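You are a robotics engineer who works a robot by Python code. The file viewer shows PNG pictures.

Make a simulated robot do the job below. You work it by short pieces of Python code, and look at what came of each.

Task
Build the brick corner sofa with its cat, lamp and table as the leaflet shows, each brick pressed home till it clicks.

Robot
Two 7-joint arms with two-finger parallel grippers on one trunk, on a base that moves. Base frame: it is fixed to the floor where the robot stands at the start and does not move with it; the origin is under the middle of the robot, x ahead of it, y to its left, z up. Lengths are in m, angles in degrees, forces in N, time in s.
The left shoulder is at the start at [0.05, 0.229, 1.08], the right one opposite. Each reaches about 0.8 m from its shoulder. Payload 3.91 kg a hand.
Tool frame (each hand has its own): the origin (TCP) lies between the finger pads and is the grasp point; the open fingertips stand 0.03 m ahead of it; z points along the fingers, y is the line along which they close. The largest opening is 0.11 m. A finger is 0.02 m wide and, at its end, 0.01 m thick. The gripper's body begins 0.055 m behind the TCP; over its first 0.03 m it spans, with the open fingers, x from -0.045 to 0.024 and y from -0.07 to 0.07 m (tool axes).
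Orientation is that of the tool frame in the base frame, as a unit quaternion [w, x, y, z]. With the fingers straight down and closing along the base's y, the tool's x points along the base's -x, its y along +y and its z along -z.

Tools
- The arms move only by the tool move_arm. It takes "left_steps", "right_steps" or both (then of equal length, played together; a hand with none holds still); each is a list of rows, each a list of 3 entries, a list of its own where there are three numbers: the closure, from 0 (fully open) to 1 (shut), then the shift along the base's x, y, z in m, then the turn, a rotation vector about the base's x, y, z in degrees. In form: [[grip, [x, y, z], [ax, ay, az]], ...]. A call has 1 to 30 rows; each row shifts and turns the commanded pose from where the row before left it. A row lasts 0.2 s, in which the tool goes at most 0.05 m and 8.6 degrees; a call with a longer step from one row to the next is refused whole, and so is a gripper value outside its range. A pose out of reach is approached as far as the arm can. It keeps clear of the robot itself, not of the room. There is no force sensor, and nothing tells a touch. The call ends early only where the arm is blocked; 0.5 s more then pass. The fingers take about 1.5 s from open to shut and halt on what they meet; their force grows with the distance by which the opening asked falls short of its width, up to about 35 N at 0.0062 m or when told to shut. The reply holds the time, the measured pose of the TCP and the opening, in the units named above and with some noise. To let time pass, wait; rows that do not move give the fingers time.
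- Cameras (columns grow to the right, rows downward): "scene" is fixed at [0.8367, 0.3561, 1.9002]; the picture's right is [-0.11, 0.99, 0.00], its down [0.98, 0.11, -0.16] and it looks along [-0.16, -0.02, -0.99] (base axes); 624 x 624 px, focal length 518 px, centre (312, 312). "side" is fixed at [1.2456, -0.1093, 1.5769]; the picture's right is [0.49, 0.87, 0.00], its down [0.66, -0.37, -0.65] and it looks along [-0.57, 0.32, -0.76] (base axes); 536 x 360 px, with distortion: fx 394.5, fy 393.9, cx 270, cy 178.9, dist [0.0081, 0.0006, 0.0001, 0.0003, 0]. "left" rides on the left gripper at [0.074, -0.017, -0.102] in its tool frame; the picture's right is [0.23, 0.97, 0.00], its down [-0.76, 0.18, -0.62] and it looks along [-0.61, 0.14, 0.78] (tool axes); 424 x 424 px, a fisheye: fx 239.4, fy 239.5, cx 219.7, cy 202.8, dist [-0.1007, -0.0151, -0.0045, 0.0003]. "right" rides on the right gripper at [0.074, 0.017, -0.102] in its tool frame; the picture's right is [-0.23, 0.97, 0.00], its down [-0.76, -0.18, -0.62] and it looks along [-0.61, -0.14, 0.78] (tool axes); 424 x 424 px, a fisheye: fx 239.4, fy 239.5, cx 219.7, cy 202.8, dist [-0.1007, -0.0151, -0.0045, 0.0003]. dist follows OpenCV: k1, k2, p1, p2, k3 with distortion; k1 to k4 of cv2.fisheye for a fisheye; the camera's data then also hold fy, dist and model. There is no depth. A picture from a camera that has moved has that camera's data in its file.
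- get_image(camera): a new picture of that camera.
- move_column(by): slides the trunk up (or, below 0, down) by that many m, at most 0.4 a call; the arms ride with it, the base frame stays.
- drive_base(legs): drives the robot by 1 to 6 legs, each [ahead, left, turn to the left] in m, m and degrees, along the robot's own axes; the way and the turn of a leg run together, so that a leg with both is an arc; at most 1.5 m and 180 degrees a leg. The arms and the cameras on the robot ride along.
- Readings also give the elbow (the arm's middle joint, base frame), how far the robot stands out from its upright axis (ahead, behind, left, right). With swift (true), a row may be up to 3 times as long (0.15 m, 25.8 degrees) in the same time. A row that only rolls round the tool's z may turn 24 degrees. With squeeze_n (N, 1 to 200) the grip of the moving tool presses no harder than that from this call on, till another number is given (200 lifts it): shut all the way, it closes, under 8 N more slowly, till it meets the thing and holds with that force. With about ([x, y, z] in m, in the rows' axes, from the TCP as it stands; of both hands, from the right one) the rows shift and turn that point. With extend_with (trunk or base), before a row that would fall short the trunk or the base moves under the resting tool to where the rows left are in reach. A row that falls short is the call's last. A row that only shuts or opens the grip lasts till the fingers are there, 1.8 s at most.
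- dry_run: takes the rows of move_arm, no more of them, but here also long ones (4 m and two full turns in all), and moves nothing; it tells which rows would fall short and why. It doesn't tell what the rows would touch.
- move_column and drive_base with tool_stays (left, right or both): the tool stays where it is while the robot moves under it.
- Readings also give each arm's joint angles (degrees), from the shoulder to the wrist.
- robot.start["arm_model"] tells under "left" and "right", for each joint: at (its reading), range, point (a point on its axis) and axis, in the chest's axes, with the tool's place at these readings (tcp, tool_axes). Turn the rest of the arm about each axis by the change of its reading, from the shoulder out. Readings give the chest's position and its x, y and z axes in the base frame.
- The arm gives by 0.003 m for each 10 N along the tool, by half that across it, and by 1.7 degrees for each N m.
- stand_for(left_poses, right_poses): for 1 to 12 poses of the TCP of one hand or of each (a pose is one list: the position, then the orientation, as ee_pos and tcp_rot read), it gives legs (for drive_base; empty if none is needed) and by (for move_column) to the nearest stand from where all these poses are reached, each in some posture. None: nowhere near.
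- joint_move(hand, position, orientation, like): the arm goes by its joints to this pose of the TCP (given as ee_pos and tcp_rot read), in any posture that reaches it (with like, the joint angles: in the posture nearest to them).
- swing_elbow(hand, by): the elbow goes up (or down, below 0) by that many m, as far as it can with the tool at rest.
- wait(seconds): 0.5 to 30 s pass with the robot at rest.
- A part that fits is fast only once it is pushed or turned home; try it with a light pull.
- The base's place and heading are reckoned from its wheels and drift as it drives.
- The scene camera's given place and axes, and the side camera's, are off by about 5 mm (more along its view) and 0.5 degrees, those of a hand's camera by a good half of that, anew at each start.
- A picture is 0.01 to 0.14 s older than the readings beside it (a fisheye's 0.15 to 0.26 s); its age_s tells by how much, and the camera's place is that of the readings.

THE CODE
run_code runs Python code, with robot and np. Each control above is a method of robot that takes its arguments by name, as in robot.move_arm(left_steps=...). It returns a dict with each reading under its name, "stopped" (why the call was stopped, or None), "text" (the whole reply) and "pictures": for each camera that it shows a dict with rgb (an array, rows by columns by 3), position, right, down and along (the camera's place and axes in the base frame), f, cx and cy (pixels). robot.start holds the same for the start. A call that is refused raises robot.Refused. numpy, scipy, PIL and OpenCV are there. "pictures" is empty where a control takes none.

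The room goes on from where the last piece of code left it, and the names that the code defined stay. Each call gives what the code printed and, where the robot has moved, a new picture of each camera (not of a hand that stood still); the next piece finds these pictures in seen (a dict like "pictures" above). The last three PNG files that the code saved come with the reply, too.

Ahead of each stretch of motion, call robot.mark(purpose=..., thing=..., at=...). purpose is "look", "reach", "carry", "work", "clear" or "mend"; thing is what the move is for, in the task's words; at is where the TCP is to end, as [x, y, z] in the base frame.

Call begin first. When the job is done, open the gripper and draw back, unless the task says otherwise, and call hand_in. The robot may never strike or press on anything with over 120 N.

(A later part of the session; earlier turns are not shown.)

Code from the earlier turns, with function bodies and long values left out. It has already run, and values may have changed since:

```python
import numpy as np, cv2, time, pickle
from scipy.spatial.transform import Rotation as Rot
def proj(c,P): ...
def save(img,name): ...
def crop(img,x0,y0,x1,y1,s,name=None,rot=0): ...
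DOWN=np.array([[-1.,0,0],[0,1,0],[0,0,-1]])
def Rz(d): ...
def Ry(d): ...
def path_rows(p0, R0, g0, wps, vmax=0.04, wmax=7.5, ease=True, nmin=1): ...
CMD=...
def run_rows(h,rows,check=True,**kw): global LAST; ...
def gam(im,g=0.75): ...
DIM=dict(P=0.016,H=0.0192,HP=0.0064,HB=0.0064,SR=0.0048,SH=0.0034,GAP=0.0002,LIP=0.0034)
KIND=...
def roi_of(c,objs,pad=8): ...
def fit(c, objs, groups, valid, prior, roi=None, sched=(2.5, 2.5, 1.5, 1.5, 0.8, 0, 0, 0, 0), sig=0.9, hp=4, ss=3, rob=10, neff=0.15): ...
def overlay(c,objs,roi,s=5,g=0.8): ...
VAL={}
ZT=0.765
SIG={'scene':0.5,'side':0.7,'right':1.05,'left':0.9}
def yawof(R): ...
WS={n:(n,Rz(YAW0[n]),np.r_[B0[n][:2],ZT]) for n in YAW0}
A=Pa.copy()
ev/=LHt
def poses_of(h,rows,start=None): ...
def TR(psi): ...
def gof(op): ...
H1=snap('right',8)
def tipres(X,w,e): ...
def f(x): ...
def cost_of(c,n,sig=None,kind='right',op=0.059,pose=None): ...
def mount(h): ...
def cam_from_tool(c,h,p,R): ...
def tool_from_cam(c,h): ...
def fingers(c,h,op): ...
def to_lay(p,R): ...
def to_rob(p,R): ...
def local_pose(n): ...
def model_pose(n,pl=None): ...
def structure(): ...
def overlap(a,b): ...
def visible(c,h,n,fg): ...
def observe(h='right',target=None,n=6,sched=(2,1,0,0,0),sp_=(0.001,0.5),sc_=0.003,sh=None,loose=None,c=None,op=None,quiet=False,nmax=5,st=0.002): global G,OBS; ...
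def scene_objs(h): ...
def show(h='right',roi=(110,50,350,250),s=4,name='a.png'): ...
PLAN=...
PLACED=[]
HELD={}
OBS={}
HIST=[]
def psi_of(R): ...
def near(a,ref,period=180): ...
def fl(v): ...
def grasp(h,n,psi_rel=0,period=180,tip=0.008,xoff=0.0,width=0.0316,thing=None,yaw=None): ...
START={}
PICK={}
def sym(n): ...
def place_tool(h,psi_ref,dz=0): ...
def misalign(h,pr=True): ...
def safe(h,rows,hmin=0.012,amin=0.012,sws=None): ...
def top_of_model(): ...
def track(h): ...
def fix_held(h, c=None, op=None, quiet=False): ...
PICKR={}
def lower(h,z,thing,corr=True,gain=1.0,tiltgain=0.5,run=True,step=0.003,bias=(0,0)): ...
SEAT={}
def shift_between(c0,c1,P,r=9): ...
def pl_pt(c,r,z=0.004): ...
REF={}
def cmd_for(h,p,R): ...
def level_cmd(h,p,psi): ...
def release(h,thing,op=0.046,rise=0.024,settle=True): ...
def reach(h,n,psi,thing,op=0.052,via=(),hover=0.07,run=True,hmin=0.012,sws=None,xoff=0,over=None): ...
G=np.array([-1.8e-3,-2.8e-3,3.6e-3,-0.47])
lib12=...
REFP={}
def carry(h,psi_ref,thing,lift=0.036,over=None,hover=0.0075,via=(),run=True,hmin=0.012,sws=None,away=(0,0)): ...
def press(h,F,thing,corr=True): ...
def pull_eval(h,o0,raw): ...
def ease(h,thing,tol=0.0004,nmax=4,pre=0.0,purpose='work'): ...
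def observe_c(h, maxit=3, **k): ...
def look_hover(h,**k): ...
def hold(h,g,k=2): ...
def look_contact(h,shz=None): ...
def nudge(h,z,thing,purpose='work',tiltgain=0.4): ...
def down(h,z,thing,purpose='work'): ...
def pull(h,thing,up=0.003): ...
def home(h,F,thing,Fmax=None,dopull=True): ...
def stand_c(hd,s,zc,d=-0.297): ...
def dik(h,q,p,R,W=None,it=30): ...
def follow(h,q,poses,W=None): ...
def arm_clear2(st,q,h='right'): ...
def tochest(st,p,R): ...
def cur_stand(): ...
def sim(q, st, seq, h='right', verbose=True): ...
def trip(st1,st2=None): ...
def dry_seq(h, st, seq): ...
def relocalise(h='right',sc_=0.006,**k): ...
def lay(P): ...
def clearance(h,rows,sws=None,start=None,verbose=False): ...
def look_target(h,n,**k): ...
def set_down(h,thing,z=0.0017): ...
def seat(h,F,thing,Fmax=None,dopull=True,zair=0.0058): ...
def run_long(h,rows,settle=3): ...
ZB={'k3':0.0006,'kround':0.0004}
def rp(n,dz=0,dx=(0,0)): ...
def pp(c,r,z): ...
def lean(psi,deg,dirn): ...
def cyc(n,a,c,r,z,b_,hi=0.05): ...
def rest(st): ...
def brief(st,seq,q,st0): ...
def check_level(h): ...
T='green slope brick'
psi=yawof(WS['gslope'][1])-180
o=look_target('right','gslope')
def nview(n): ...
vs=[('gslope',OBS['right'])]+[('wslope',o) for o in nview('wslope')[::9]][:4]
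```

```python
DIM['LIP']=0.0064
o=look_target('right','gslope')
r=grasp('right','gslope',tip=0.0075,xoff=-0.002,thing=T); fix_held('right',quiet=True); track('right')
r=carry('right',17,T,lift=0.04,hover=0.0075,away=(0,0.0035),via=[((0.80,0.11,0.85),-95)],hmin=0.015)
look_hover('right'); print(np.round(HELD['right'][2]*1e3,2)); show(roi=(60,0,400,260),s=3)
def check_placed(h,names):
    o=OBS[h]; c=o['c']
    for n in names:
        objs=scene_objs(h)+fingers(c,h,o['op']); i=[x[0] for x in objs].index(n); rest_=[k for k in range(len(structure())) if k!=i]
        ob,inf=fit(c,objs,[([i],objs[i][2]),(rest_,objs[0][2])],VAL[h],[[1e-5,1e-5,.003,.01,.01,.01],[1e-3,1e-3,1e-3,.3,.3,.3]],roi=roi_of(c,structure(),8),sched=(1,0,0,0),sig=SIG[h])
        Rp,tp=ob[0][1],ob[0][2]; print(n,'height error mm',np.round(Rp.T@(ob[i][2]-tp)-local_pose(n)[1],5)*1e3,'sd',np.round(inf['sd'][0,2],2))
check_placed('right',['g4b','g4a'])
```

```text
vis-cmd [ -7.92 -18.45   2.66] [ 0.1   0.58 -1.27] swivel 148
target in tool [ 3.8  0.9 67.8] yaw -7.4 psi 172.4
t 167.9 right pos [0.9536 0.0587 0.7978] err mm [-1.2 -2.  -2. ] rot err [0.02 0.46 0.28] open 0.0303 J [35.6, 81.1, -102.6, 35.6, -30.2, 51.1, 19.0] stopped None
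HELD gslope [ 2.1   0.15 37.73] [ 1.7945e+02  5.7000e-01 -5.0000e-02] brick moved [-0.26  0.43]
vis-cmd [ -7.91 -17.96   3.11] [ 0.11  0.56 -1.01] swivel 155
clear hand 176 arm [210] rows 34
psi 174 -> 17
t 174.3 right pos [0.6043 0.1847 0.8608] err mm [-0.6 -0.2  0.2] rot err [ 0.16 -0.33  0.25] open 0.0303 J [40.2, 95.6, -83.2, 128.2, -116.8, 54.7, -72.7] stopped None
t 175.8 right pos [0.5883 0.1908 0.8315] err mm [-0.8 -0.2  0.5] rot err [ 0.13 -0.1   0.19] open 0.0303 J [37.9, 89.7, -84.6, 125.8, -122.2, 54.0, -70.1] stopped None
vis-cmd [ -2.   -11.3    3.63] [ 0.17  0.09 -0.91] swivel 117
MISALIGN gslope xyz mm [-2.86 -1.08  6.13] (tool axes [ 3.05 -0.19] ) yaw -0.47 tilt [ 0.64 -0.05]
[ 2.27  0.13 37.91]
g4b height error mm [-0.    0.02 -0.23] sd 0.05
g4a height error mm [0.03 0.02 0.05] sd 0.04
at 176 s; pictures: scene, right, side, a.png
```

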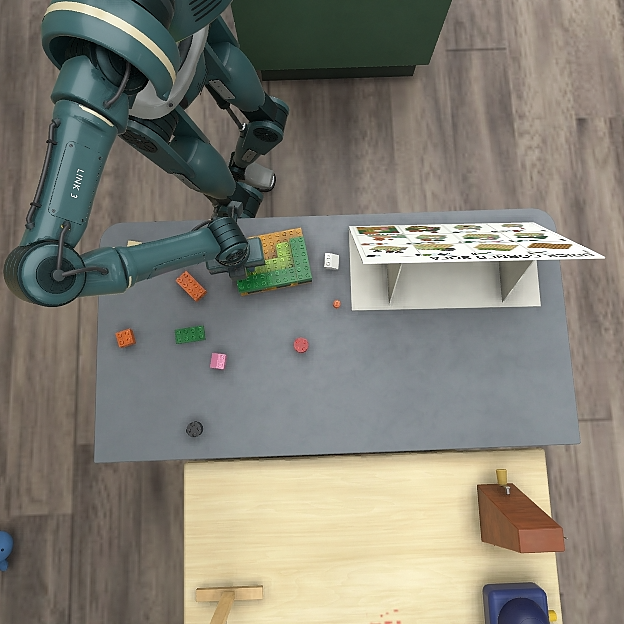

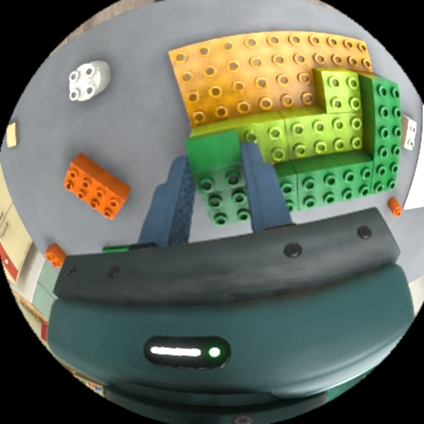

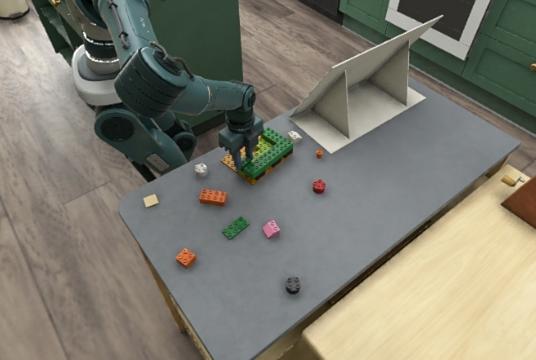

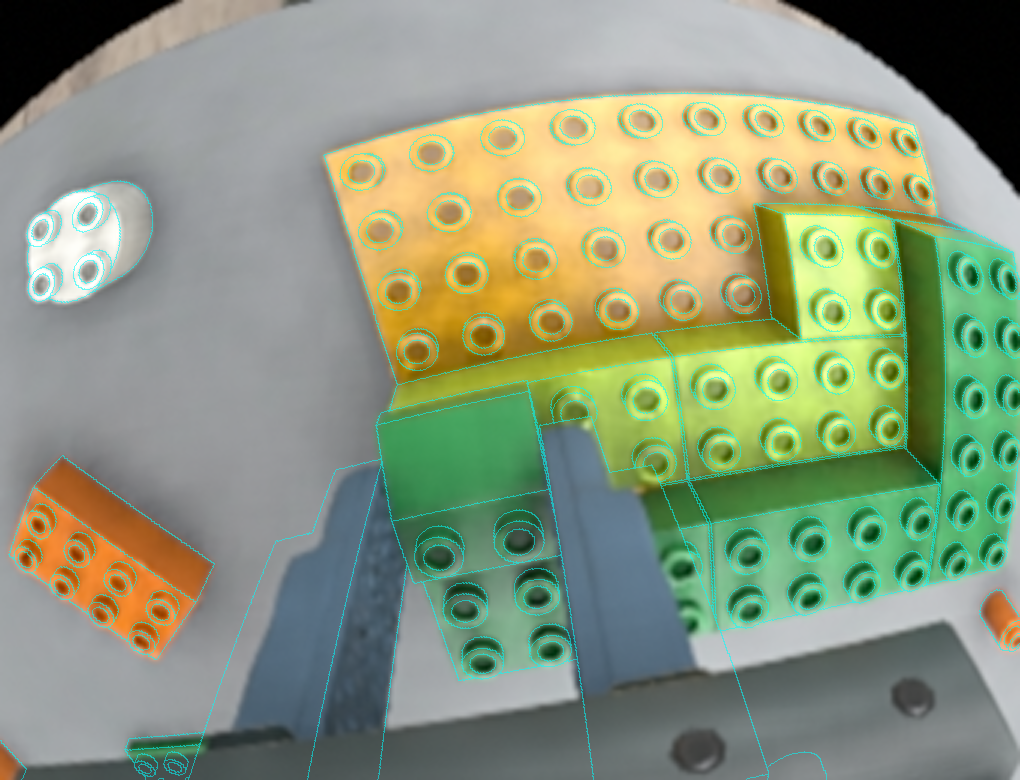

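```python
check_level('right')
seat('right',28,T)
```

```text
free fit: MISALIGN gslope xyz mm [-2.1  -1.19  4.69] (tool axes [ 2.35 -0.52] ) yaw -0.65 tilt [0.86 0.33]
t 176.5 right pos [0.5928 0.1911 0.831 ] err mm [ 1.  -1.1  0.3] rot err [0.15 0.16 0.19] open 0.0303 J [37.9, 90.0, -84.5, 125.4, -121.7, 53.7, -71.4] stopped None
vis-cmd [ -1.7  -12.33   4.08] [ 0.15  0.46 -0.89] swivel 117
MISALIGN gslope xyz mm [-0.18 -0.99  6.53] (tool axes [ 0.48 -0.87] ) yaw -0.71 tilt [ 0.79 -0.01]
t 177.4 right pos [0.5915 0.1929 0.8277] err mm [-0.4 -0.3  1.9] rot err [-0.17 -0.01  0.07] open 0.0303 J [37.8, 89.1, -84.4, 124.7, -121.8, 54.2, -71.7] stopped None
vis-cmd [ -2.12 -11.53   6.36] [-0.06  0.18 -1.1 ] swivel 117
MISALIGN gslope xyz mm [-0.73  0.36  3.97] (tool axes [0.58 0.56] ) yaw 0.3 tilt [0.54 0.22]
Traceback (most recent call last):
  File "code78", line 3, in <module>
    seat('right',28,T)
    ~~~~^^^^^^^^^^^^^^
RuntimeError: on the stud tops
at 177 s; pictures: scene, side
```

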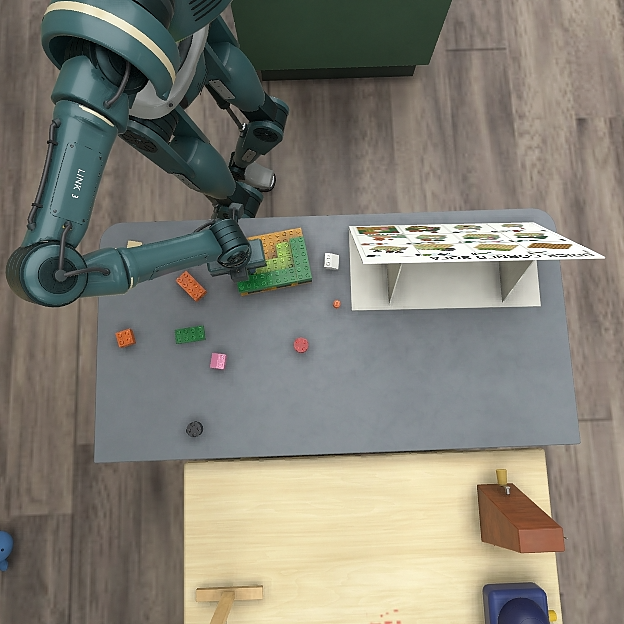

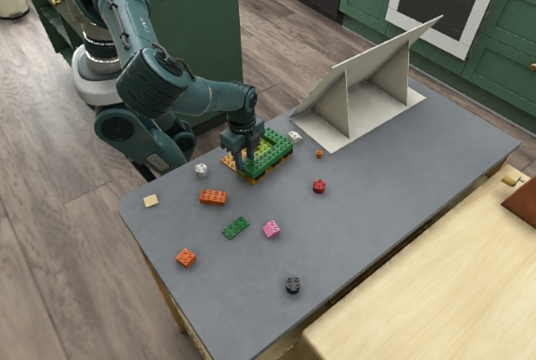

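```python
check_level('right')
def reseat(h,thing,gain=(1,1),lift=0.0035):
    o=OBS[h]; d,a=misalign(h,False); dt=o['R'].T@(d*[1,1,0])*[gain[0],gain[1],0]; lat=Rz(-G[3])@(-(o['R']@dt)*[1,1,0]); g=CMD[h][2]; SEAT[h]=SEAT[h]+lat
    rows=[[g,[0,0,lift],[0,0,0]],[g,fl(lat),[0,0,float(-a) if abs(a)>0.6 else 0.0]],[g,[0,0,-lift],[0,0,0]]]+hold(h,g)
    robot.mark(purpose='work',thing=thing,at=fl(SEAT[h])); run_rows(h,rows,check=False); return look_contact(h)
d,a=reseat('right',T,gain=(0.6,1)); check_level('right')
```

```text
free fit: MISALIGN gslope xyz mm [-1.66  0.08  4.05] (tool axes [1.55 0.58] ) yaw 0.24 tilt [4.64 1.43]
t 178.5 right pos [0.5914 0.193  0.8277] err mm [-1.   0.3  1.9] rot err [-0.04 -0.1   0.07] open 0.0303 J [37.7, 89.2, -84.4, 124.8, -122.1, 54.0, -71.6] stopped None
vis-cmd [ -2.64 -11.     6.37] [ 0.14  0.23 -1.06] swivel 117
MISALIGN gslope xyz mm [-0.74  0.5   3.98] (tool axes [0.55 0.71] ) yaw -0.07 tilt [0.58 0.02]
free fit: MISALIGN gslope xyz mm [-1.8   0.12  4.23] (tool axes [1.67 0.67] ) yaw -0.39 tilt [4.68 1.51]
at 179 s; pictures: scene, side
```

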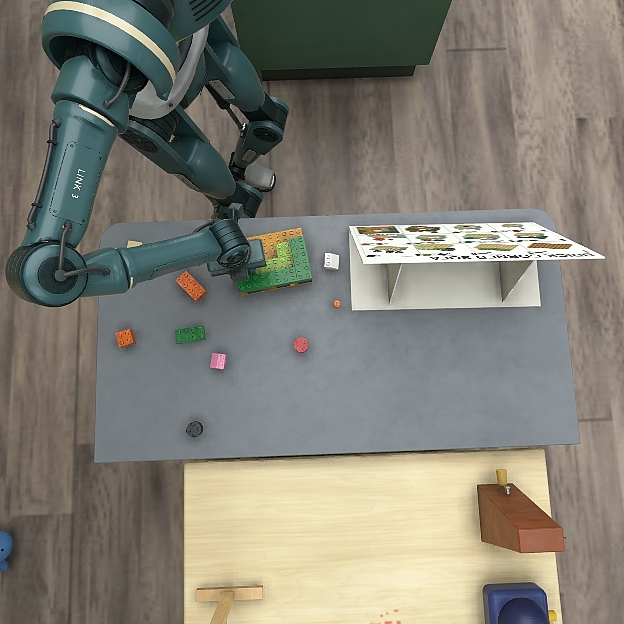

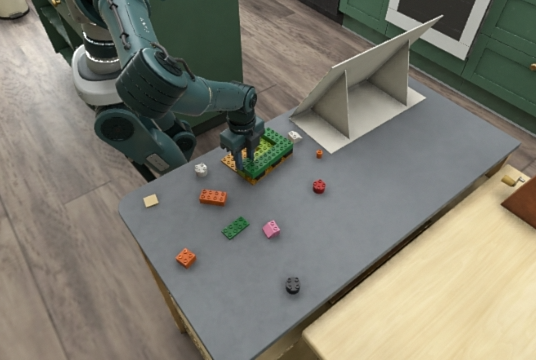

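```python
o=OBS['right']; oh=REFP['right'][0]
roi=(175,110,265,235)
save(np.hstack([overlay(o['c'],scene_objs('right'),roi,7,0.7),gam(crop(o['raw']['rgb'],*roi,7),0.7)]),'a.png')
mp=model_pose('gslope'); st_=[mp[2]+mp[1]@[-.008,y,.023+.004] for y in (-.008,.008)]
print('held studs shift since hover',shift_between(o,oh,st_,r=6).tolist())
print('vs previous contact',shift_between(o,HIST[-2],st_+[pl_pt(7.5,4.5),pl_pt(9.5,5.5),pl_pt(5.5,2.5,.023),pl_pt(8.5,.5,.042),WS['wround'][2]+[0,0,.02],WS['or4'][2]+[0,0,.02]],r=6).tolist())
```

```text
held studs shift since hover [[-0.02, -0.07], [0.09, -0.12]]
vs previous contact [[-0.1, -0.01], [0.09, -0.14], [0.06, 0.08], [-0.01, -0.04], [0.4, 0.08], [0.08, 0.04], [0.35, 0.21], [0.26, 0.13]]
at 179 s; pictures: a.png
```

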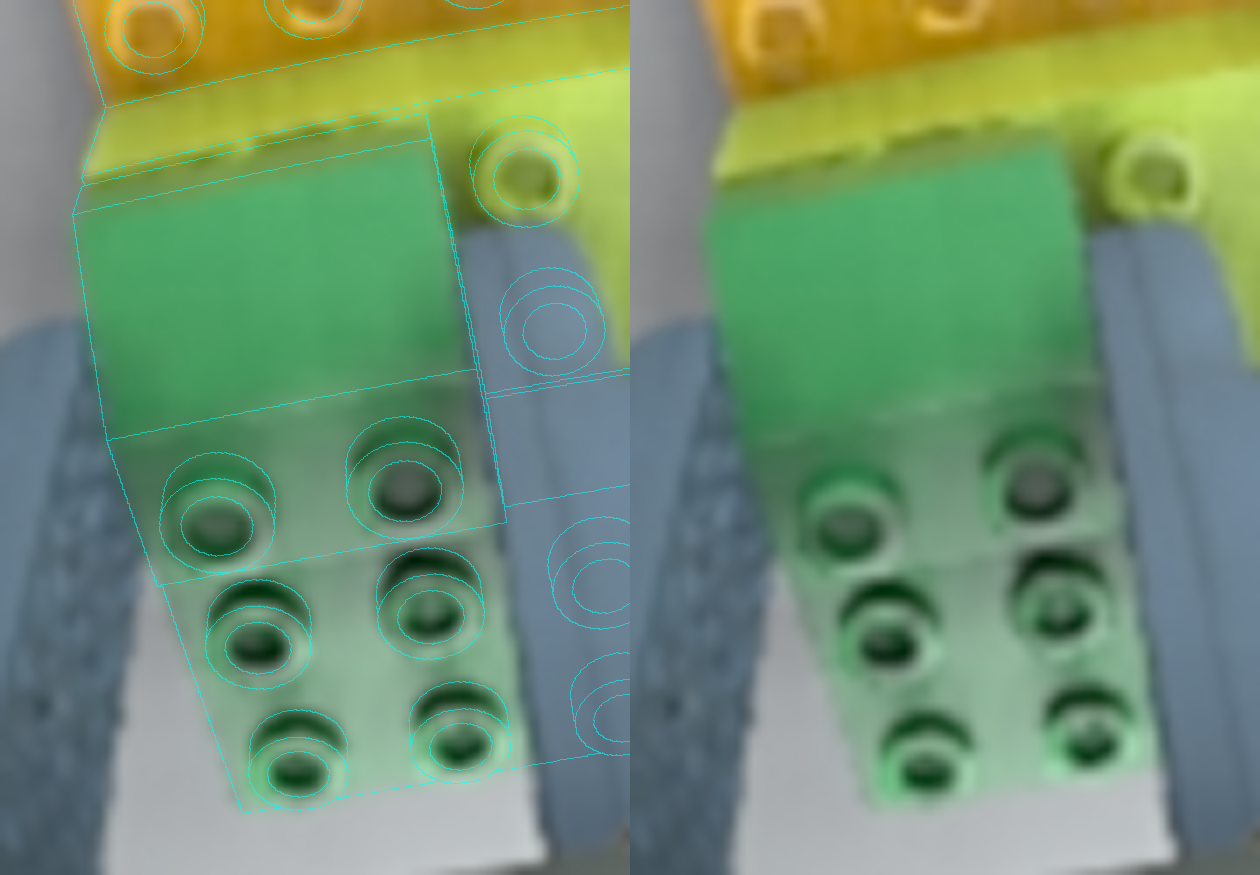

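```python
def slide(h,thing,tx,ty,unload=0.0018):
    o=OBS[h]; lat=Rz(-G[3])@((o['R']@[tx,ty,0])*[1,1,0]); g=CMD[h][2]; SEAT[h]=SEAT[h]+lat
    rows=[[g,[0,0,unload],[0,0,0]],[g,fl(lat/2),[0,0,0]],[g,fl(lat/2),[0,0,0]],[g,[0,0,-unload],[0,0,0]]]+hold(h,g)
    robot.mark(purpose='work',thing=thing,at=fl(SEAT[h])); run_rows(h,rows,check=False); return look_contact(h)
d,a=slide('right',T,-0.0006,-0.0012)
```

```text
t 179.8 right pos [0.5924 0.19   0.8276] err mm [-1.  -1.8  1.8] rot err [ 0.19 -0.06 -0.06] open 0.0303 J [37.5, 89.6, -84.5, 124.9, -122.3, 53.3, -71.6] stopped None
vis-cmd [ -2.13 -11.62   5.7 ] [ 0.25  0.23 -1.11] swivel 117
MISALIGN gslope xyz mm [-0.48 -0.25  3.25] (tool axes [ 0.53 -0.08] ) yaw -0.19 tilt [ 0.57 -0.09]
at 180 s; pictures: scene, side
```

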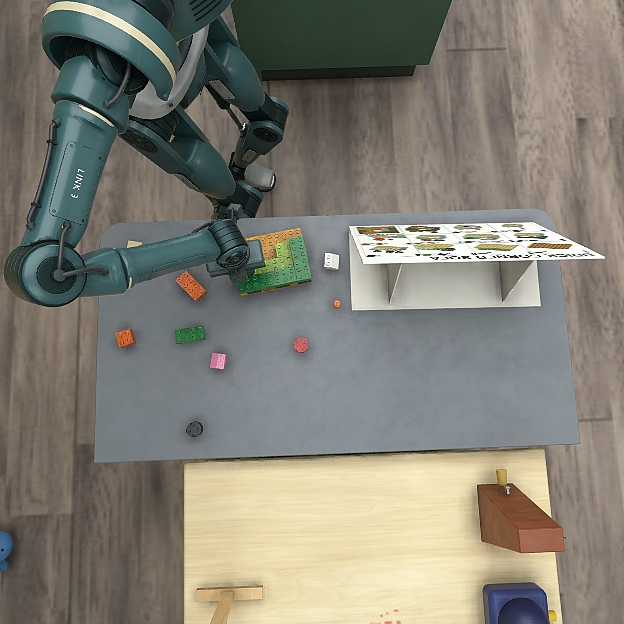

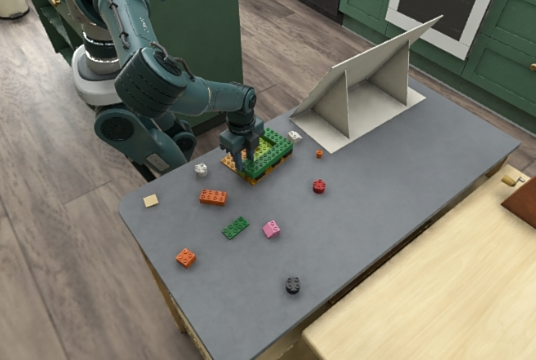

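```python
def home(h,F,thing,Fmax=None,dopull=True):
    down(h,-F*0.0003,thing); d,a=look_contact(h); print('held',np.round(HELD[h][2]*1e3,2))
    if d[2]>0.0011 and np.linalg.norm(d[:2])<0.0007 and d[2]<0.0034:
        down(h,-(Fmax or F+12)*0.0003,thing); d,a=look_contact(h); print('held',np.round(HELD[h][2]*1e3,2))
    if d[2]>0.0011: raise RuntimeError('not home')
    if dopull:
        gap=pull(h,thing,0.0035); assert gap<0.0007
home('right',28,T)
# leaflet's right edge, from hand views that show its foot
for o in HIST:
    u,v=proj(o['c'],A)
    if (A-o['c']['position'])@o['c']['along']>0.03 and 20<u<400 and 15<v<240 and VAL['right'][int(v),int(u)] and np.linalg.norm(A-o['c']['position'])<0.25: last=o
c=last['c']; im=gam(crop(last['raw']['rgb'],0,0,424,260,3),0.9).astype(np.uint8).copy()
for t_ in np.linspace(0,0.2,21):
    P=A+ev*t_
    if (P-c['position'])@c['along']>0.01: u,v=proj(c,P); cv2.circle(im,(int((u+.5)*3),int((v+.5)*3)),3,(255,0,0),-1)
save(im,'a.png'); print(A,WS['wslope'][2],yawof(WS['wslope'][1]),WS['or1'][2],c['position'])
```

```text
t 181.1 right pos [0.5928 0.1905 0.824 ] err mm [-0.6 -1.3  8.3] rot err [ 0.07 -0.08 -0.06] open 0.0303 J [37.1, 89.0, -84.6, 124.1, -122.5, 53.1, -71.6] stopped None
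vis-cmd [ -2.23 -11.98  12.29] [ 0.13  0.18 -1.12] swivel 117
MISALIGN gslope xyz mm [ 0.19 -0.07 -0.41] (tool axes [-0.16 -0.13] ) yaw -0.23 tilt [0.46 0.01]
held [ 2.25  0.08 37.85]
t 182.0 right pos [0.5917 0.191  0.8243] err mm [-1.7 -0.8 -3.3] rot err [-0.13 -0.23 -0.06] open 0.0303 J [37.2, 89.3, -84.3, 124.8, -122.4, 53.8, -71.4] stopped None
PULL: gap opened 0.1 mm; err [1.99 2.04 6.19] camera moved against loose bricks [-0.9 -1.5  1.3]
[0.45260405 0.40258174 0.764858  ] [0.540181  0.3707526 0.765    ] 93.26200361616992 [0.63563864 0.39214795 0.765     ] [0.51818962 0.36819111 0.91452084]
at 182 s; pictures: scene, side, a.png
```

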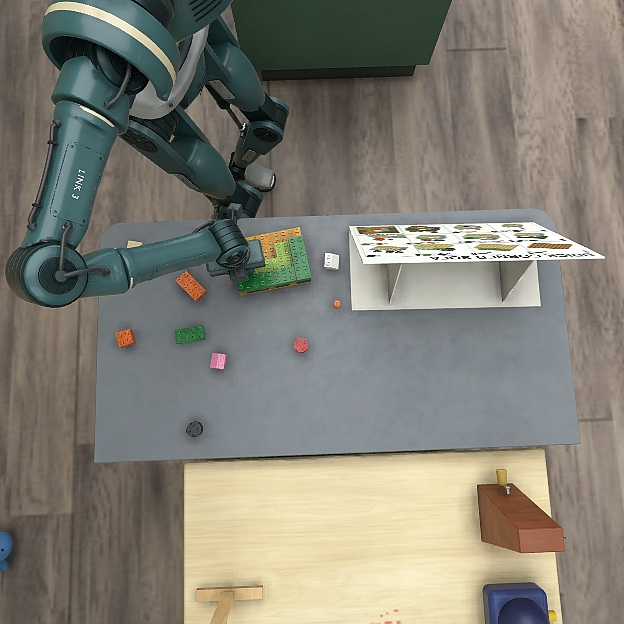

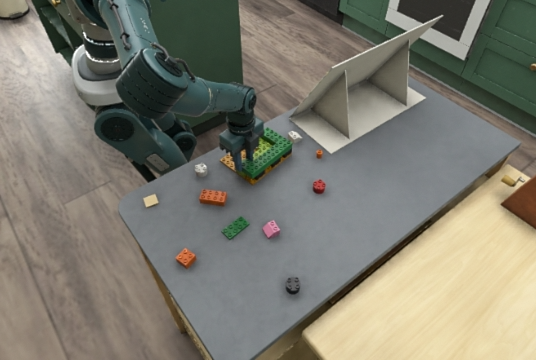

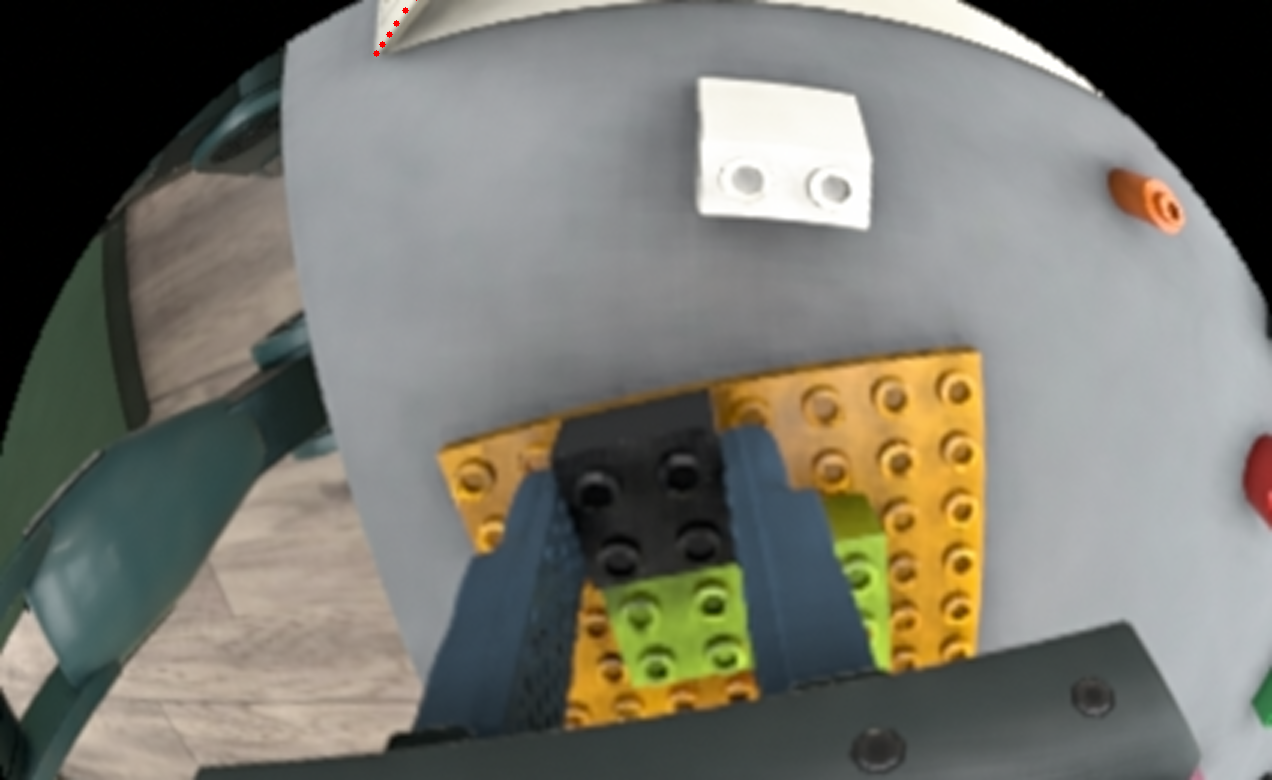

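```python
lib16=r'''
LEAN=0.0
def TR(psi): return Rz(psi)@DOWN@Ry(-LEAN)
def grasp_pose(n,psi,tip=0.008,xoff=0.0):
    Rt=TR(psi); xh=Rz(psi)@[-1,0,0]; return WS[n][2]+[0,0,tip]+xh*xoff-0.03*Rt[:,2],Rt
def grasp(h,n,psi_rel=0,period=180,tip=0.008,xoff=0.0,width=0.0316,thing=None,yaw=None,**kw):
    o=OBS[h]; _,Rb,tb=WS[n]; psi=near(yawof(Rb)+psi_rel,psi_of(o['R']),period) if yaw is None else yaw
    p,Rt=grasp_pose(n,psi,tip,xoff); pc,Rc=level_cmd(h,p,psi); g0=CMD[h][2]
    robot.mark(purpose='reach',thing=thing or n,at=fl(pc))
    mid=pc-Rc[:,2]*0.45*(CMD[h][0][2]-pc[2])
    rows=path_rows(*CMD[h],[(mid,Rc,g0),(pc,Rc,g0)],vmax=0.018,nmin=3)+[[gof(max(width-0.012,0)),[0,0,0],[0,0,0]]]
    safe(h,rows,0.005); r=run_rows(h,rows,**kw)
    HELD[h]=(n,Rt.T@Rb,Rt.T@(tb-p)); START[n]=WS.pop(n); PICK[n]=(pc,p); PICKR[n]=Rt; return r
def reach(h,n,psi,thing,op=0.052,via=(),back=0.032,run=True,hmin=0.012,xoff=0,over=None,tip=0.008):
    p,Rt=grasp_pose(n,psi,tip,xoff); pg,Rc=level_cmd(h,p,psi); pc=pg-Rc[:,2]*back; p0,R0,g=CMD[h]; zt=pg[2]-(p[2]-ZT)
    zo=zt+0.03+(max(top_of_model(),0.024)+0.016 if over is None else over); wps=[]; gg=gof(op)
    if zo>p0[2]+0.003: wps.append((np.r_[p0[:2],zo],R0,g,0.03))
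    wps+=[(np.array(v[0]),v[1] if np.ndim(v[1]) else TR(v[1]),gg) for v in via]
    pl=wps[-1][0] if wps else p0; dv=(pc-pl)*[1,1,0]; L=np.linalg.norm(dv)
    zh=max(min(zo,pl[2]),pc[2]+0.012); wps+=[(np.r_[(pc-dv/L*min(0.02,L/3))[:2],zh],Rc,gg),(pc,Rc,gg,0.02)]
    rows=path_rows(p0,R0,g,wps,wmax=8.3); safe(h,rows,hmin); print('psi',round(psi_of(R0)),'->',round(psi))
    if not run: return rows
    robot.mark(purpose='reach',thing=thing,at=fl(pg)); return run_long(h,rows)
def run_long(h,rows,settle=3):
    rows=rows+hold(h,rows[-1][0],settle); n=len(rows)
    cuts=[0,n] if n<=30 else ([0,30,n] if n-30>=6 else [0,n-7,n])
    for i,j in zip(cuts[:-1],cuts[1:]):
        r=run_rows(h,rows[i:j])
        if r['stopped']: raise RuntimeError(r['stopped'])
    return r
'''
open('lib16.py','w').write(lib16); exec(lib16)
lib12=lib12.replace("rows=path_rows(p0,R0,g,wps); safe","rows=path_rows(p0,R0,g,wps,wmax=8.3); safe"); exec(lib12[lib12.index("def carry"):lib12.index("def look_hover")])
r=release('right',T); T='white slope brick'
LEAN=15; psi=yawof(WS['wslope'][1])
via=[((0.56,0.28,0.862),Rz(70)@DOWN@Ry(-11))]
rows=reach('right','wslope',psi,T,via=via,run=False,hmin=-1,tip=0.0085); ze=poses_of('right',rows)[-1][1][:,2]
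rows2=rows+[[0.53,fl(ze*0.016),[0,0,0]]]*2; clearance('right',rows2,verbose=True); print(robot.dry_run(right_steps=rows2)['text'])
```

```text
t 183.5 right pos [0.5933 0.1902 0.8472] err mm [-0.1 -1.6 -0.2] rot err [-0.15 -0.12 -0.06] open 0.0464 J [38.4, 92.1, -82.4, 127.4, -119.4, 55.6, -73.1] stopped None
clear hand 28 arm [92] rows 13
psi 19 -> 93
hand [175 165 152 142 132 124 117 101  80  59  43  33  28  25  23] arm [211 204 196 189 182 175 168 157 141 124 108  98  92  84  78] margin 16 q end [  45   63  -81  105 -128   54 -142] sw 95
every row is in reach
at 184 s; pictures: scene, right, side
```

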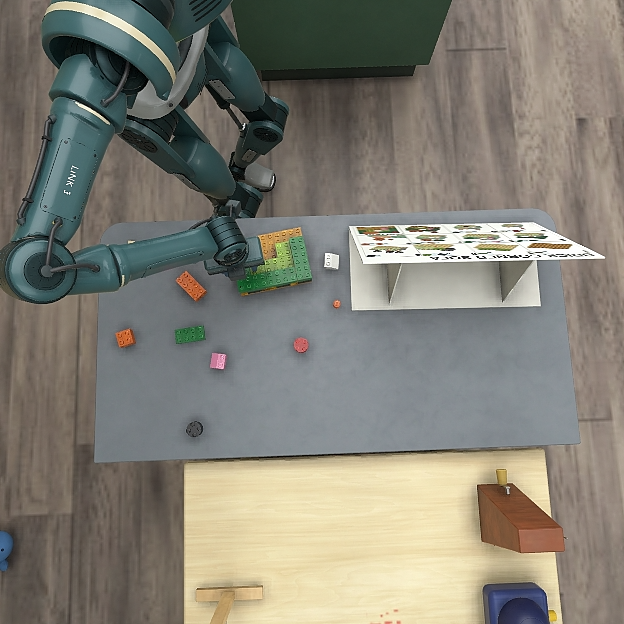

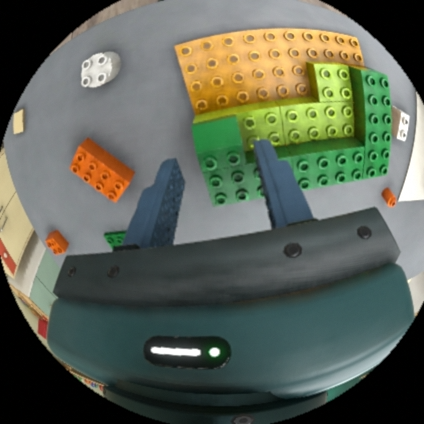

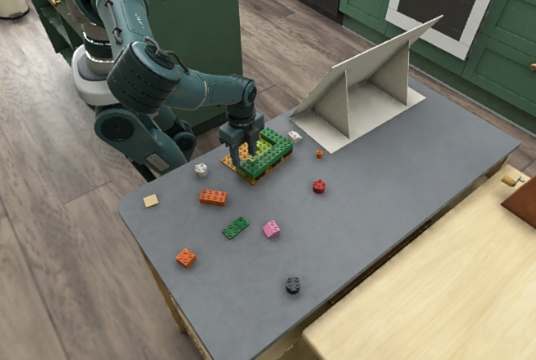

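```python
lib17=r'''
def box_dist(P,ob):
    n,R,t=ob; k,nx,ny,hk=KIND[n]; X=(P-t)@R; hh=DIM[hk]; half=np.array([nx*.008,ny*.008])
    def bd(hf,top): return np.linalg.norm(np.c_[np.maximum(np.abs(X[:,:2])-hf,0),np.maximum(X[:,2]-top,0)],axis=1)
    return bd(half,hh) if k=='tile' else np.minimum(bd(half,hh),bd(half-0.003,hh+0.004))
def model_clear(h,rows,skip=()):
    held=HELD.get(h); out=[]; outb=[]; obs=[o for o in structure()+[WS[k] for k in WS if k!='plate'] if o[0] not in skip]; pa,Ra,ga=CMD[h]
    for p,R,g in poses_of(h,rows):
        df=db=9
        for pp_,RR in (((p+pa)/2,R),(p,R)):
            op=max(0.11*(1-g),(0.0305 if held[0]!='or1' else 0.015) if held else 0); pl,Rl=cmd_to_lay(h,pp_,RR)
            F=np.array([[x,s*(op/2+y),z] for s in (-1,1) for x in (-.01,0,.01) for y,z in ((0.0005,.03),(.01,.03),(.01,.017),(.01,.004),(.016,.003),(.016,-.02),(0,-.02))]+[[x,y,-.055] for x in (-.045,.024) for y in (-.055,-.02,.02,.055)]+[[.083,.019,-.088]])
            df=min(df,min(box_dist(F@Rl.T+pl,o).min() for o in obs))
            if held:
                k,nx,ny,hk=KIND[held[0]]; Bp=np.array([[x*nx*.008,y*ny*.008,0] for x in np.linspace(-1,1,5) for y in (-1,0,1)])@held[1].T+held[2]
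                db=min(db,min(box_dist(Bp@Rl.T+pl,o).min() for o in obs))
        out.append(df); outb.append(db); pa=p
    print('fingers to bricks',np.round(np.array(out)*1e3).astype(int).tolist())
    if held: print('held to bricks',np.round(np.array(outb)*1e3).astype(int).tolist())
    return min(out),min(outb)
def cmd_to_lay(h,p,R):
    o=REF[h]; Rg=Rz(G[3]); return o['p']+Rg@(p-o['cmd'][0]),Rg@R
def safe(h,rows,hmin=0.012,amin=0.012,sws=None):
    hc,ac=clearance(h,rows); print('clear hand',round(hc*1e3),'arm',round(ac[0]*1e3),'rows',len(rows))
    if hc<hmin or ac[0]<amin: raise RuntimeError('clearance')
'''
open('lib17.py','w').write(lib17); exec(lib17)
m=model_clear('right',rows)
r=reach('right','wslope',psi,T,via=via,hmin=0.015,tip=0.0085)
o=look_target('right','wslope'); show(roi=(60,0,400,260),s=3)
```

```text
fingers to bricks [13, 16, 16, 17, 18, 18, 19, 19, 17, 15, 13, 17, 20]
clear hand 28 arm 92 rows 13
psi 19 -> 93
t 186.8 right pos [0.5386 0.3649 0.8287] err mm [-1.2 -0.2 -1.1] rot err [0.12 0.11 0.02] open 0.0511 J [51.2, 66.6, -85.2, 110.2, -126.8, 54.9, -139.9] stopped None
vis-cmd [ 0.79 -9.81  3.6 ] [-0.2   0.27 -0.91] swivel 97
target in tool [ 2.5 -1.4 70. ] yaw 92.8 psi 93.2
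at 187 s; pictures: scene, right, side, a.png
```

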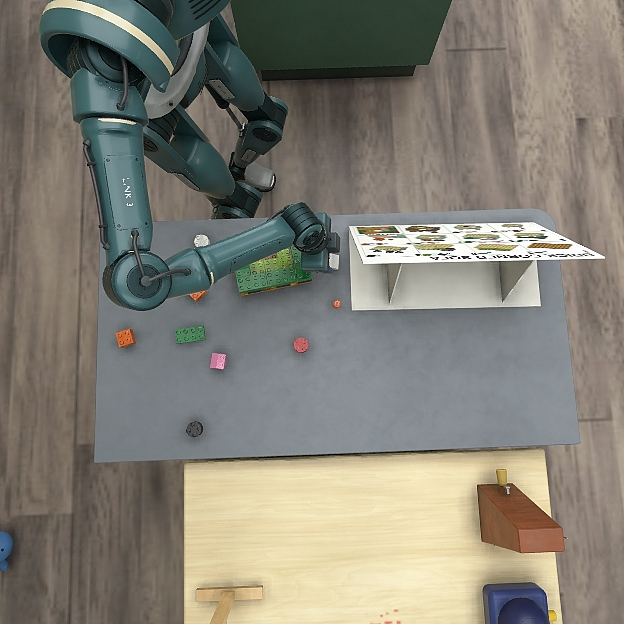

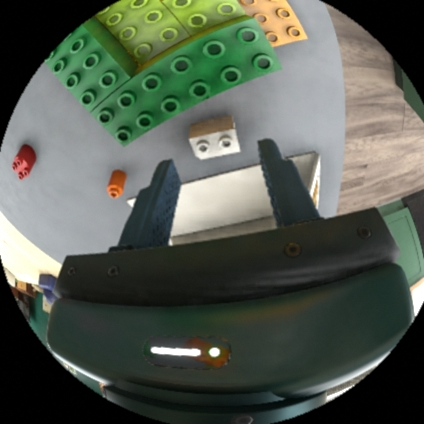

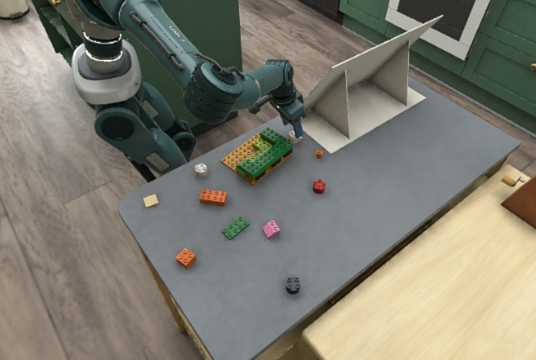

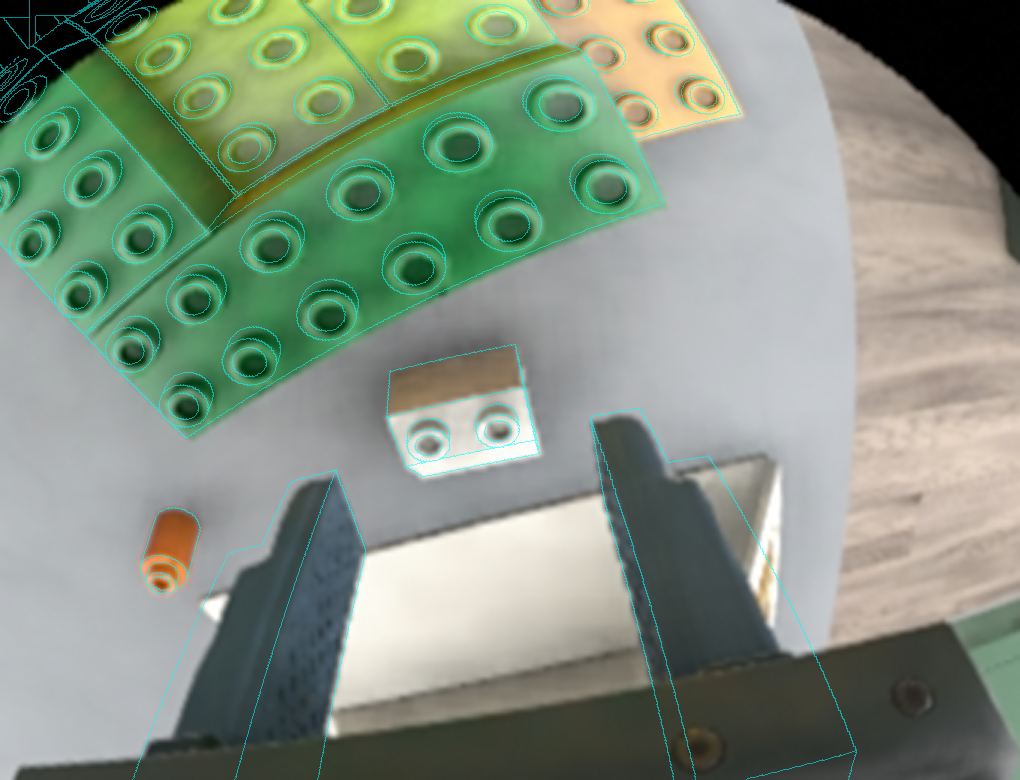

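```python
r=grasp('right','wslope',tip=0.0085,xoff=0.0,thing=T); fix_held('right',quiet=True); track('right')
p0=CMD['right'][0]; z=p0[2]+0.066
via=[(p0+[0,-0.012,0.05],93),((0.543,0.315,z),70),((0.555,0.255,z),-10),((0.565,0.232,z),-90),((0.568,0.24,z),-140)]
rows=carry('right',-163,T,lift=0.015,hover=0.0075,away=(0,0.0035),via=via,hmin=-1,run=False,over=0.064)
clearance('right',rows,verbose=True); m=model_clear('right',rows); print(robot.dry_run(right_steps=[[0.8,fl(np.sum([x[1] for x in rows[i:i+2]],0)),fl(np.sum([x[2] for x in rows[i:i+2]],0))] for i in range(0,len(rows),2)])['text'])
```

```text
clear hand 24 arm 77 rows 5
t 188.7 right pos [0.5398 0.3717 0.7989] err mm [-0.4 -1.2  0. ] rot err [ 0.12  0.17 -0.06] open 0.0302 J [48.9, 63.1, -86.0, 104.7, -128.8, 51.8, -139.6] stopped None
HELD wslope [ 1.13 -0.33 38.78] [-0.27 15.67  0.63] brick moved [0.21 0.87]
vis-cmd [  1.29 -10.62   3.96] [ 0.63  0.65 -1.05] swivel 97
clear hand 22 arm 79 rows 37
psi 94 -> -163
hand [ 22  27  43  60  77  85  87  87  88  89  91  95  99 103 104 104 103  90
  78  67  59  54  55  60  68  77  89  99 102 105 109 114 117 111 109 110
 110] arm [ 79  93 112 129 146 152 155 158 160 162 162 162 161 160 158 153 148 143
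 138 134 130 128 126 125 125 123 123 124 127 130 134 139 145 138 135 135
 135] margin 17 q end [ 31  79 -66 110 -96  61  89] sw 104
fingers to bricks [26, 26, 17, 14, 20, 23, 23, 23, 23, 23, 23, 23, 24, 26, 28, 28, 27, 26, 25, 24, 24, 24, 24, 24, 24, 24, 24, 24, 25, 26, 27, 27, 28, 24, 14, 9, 9]
held to bricks [33, 25, 13, 8, 14, 17, 17, 17, 17, 17, 17, 17, 17, 17, 17, 17, 17, 17, 18, 18, 20, 21, 20, 18, 17, 17, 18, 19, 20, 20, 20, 20, 22, 16, 7, 3, 3]
every row is in reach
at 189 s; pictures: scene, right, side
```

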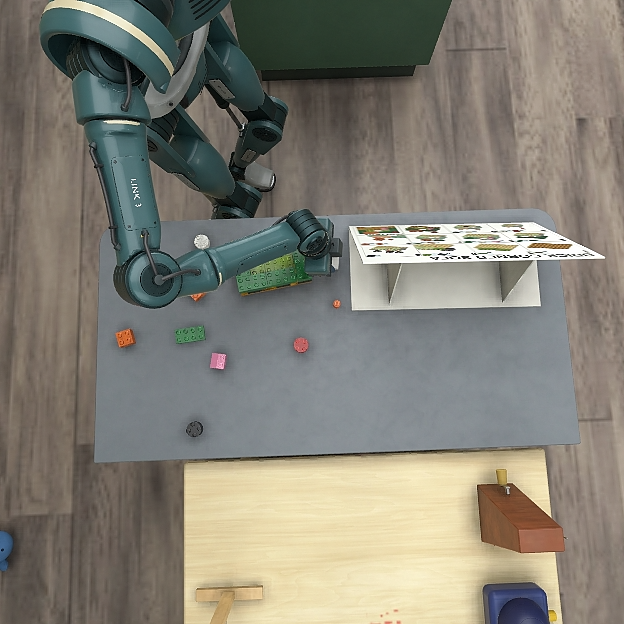

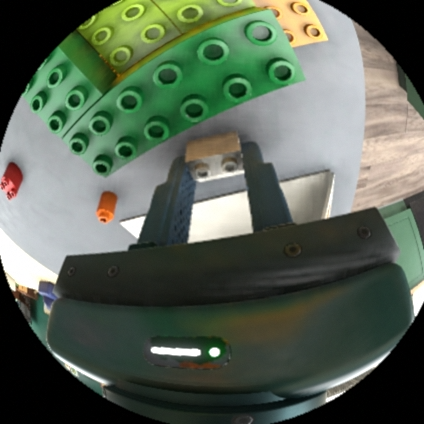

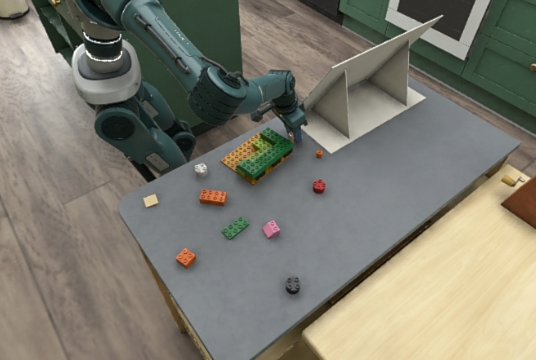

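```python
import inspect
import os
import types
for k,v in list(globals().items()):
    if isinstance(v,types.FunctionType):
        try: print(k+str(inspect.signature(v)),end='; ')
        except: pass
print()
for k,v in WS.items(): print(k,np.round(v[2],4),round(float(Rot.from_matrix(v[1]).as_euler('zyx',degrees=True)[0]),1))
print(PLAN); print(PLACED); print(G,ZB,HELD)
print(sorted(os.listdir('pics'))[-12:])
```

```text
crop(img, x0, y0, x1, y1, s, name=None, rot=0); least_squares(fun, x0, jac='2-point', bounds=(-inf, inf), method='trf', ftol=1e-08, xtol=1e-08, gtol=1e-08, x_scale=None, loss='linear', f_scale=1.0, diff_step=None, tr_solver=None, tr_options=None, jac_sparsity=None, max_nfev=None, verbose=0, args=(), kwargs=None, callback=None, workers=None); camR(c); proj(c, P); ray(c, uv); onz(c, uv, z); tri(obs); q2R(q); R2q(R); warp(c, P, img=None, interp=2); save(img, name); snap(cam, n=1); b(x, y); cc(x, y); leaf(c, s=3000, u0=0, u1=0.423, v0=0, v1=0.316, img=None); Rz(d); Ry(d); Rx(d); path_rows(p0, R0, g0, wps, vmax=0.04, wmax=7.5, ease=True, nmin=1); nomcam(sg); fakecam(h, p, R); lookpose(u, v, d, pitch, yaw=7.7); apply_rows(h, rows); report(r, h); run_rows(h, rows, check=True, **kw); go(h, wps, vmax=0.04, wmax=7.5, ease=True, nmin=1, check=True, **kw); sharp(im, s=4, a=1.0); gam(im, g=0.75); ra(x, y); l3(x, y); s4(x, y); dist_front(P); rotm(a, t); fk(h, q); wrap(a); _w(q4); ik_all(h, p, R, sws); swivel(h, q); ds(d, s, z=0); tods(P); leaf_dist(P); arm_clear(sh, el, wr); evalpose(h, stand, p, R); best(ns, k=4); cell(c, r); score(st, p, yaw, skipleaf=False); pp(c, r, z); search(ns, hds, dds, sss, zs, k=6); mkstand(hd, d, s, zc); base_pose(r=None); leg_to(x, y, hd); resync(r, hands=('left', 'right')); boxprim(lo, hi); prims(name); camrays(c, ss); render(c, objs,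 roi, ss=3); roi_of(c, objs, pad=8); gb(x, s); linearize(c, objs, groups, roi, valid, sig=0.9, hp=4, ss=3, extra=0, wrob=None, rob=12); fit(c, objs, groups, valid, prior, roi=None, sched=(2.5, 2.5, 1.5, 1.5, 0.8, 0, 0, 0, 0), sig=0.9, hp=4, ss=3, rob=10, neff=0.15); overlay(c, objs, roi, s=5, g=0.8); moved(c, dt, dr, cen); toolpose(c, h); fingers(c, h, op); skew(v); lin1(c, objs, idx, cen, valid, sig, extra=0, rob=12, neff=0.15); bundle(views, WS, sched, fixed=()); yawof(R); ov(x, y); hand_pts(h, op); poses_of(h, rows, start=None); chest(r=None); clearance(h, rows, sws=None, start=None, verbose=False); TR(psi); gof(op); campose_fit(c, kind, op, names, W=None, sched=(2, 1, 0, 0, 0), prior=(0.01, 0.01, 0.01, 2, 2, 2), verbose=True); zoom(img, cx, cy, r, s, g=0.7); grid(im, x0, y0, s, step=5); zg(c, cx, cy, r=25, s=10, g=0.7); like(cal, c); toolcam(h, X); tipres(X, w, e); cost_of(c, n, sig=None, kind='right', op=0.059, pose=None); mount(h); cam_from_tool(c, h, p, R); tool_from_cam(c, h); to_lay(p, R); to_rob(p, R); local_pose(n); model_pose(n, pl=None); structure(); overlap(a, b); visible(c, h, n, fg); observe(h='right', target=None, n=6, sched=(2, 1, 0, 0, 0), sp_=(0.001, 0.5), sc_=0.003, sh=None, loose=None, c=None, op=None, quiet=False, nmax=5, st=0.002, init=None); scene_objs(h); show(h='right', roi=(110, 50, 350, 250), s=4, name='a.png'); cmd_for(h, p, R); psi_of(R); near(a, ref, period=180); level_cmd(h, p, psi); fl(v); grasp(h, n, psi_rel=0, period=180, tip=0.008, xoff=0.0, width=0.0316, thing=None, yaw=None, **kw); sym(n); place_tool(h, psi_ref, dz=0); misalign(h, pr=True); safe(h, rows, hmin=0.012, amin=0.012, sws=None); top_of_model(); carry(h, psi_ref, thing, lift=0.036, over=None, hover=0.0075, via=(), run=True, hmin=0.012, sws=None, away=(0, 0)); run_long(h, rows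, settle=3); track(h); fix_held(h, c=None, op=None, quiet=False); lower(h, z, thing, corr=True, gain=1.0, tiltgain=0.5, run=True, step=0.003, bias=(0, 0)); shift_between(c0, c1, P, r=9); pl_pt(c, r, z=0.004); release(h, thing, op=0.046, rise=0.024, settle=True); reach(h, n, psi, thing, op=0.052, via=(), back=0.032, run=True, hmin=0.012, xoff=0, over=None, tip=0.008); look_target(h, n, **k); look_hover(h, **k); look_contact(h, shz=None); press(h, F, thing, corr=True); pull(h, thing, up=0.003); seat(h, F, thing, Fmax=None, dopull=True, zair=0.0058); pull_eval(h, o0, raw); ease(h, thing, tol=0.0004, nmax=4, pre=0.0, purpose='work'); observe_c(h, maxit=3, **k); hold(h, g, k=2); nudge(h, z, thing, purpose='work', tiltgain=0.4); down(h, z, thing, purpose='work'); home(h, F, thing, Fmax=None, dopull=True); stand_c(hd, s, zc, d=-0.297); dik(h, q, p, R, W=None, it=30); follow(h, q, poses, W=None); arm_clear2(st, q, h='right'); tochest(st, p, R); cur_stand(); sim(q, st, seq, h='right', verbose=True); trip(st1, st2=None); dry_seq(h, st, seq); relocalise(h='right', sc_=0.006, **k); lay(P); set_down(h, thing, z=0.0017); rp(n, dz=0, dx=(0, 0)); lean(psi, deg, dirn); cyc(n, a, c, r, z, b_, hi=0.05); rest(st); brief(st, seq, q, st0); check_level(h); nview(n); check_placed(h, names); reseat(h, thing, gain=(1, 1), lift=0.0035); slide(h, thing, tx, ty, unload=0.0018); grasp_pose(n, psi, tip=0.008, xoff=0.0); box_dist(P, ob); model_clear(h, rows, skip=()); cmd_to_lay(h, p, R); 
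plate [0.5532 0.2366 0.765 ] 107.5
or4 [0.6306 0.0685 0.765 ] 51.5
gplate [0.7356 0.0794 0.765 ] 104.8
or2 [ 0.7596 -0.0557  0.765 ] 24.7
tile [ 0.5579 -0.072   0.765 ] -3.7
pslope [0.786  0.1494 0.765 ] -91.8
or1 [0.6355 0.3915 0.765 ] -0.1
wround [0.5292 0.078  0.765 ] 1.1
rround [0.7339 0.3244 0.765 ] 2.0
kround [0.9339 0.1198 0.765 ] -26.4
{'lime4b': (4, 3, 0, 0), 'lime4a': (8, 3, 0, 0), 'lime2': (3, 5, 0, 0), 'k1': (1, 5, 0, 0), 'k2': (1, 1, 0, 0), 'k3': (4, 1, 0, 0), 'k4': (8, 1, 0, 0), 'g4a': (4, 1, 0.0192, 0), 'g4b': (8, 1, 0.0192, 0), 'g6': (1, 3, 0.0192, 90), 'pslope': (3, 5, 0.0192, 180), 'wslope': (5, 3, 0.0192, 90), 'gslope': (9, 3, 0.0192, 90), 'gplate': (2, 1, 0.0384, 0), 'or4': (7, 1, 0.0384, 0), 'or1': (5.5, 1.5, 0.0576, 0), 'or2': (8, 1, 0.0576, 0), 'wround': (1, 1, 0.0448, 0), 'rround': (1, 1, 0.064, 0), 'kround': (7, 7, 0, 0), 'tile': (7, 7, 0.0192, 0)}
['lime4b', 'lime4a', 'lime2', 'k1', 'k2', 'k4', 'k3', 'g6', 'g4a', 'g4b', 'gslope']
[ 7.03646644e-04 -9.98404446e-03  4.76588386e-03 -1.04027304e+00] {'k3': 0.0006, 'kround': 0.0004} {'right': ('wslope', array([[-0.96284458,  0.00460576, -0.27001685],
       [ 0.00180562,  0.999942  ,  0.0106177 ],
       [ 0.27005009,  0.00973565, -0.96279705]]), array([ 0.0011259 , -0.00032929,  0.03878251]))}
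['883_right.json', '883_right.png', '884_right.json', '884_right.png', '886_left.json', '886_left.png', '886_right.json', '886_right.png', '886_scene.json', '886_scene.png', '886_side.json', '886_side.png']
at 189 s; pictures: none, as the robot has not moved
```

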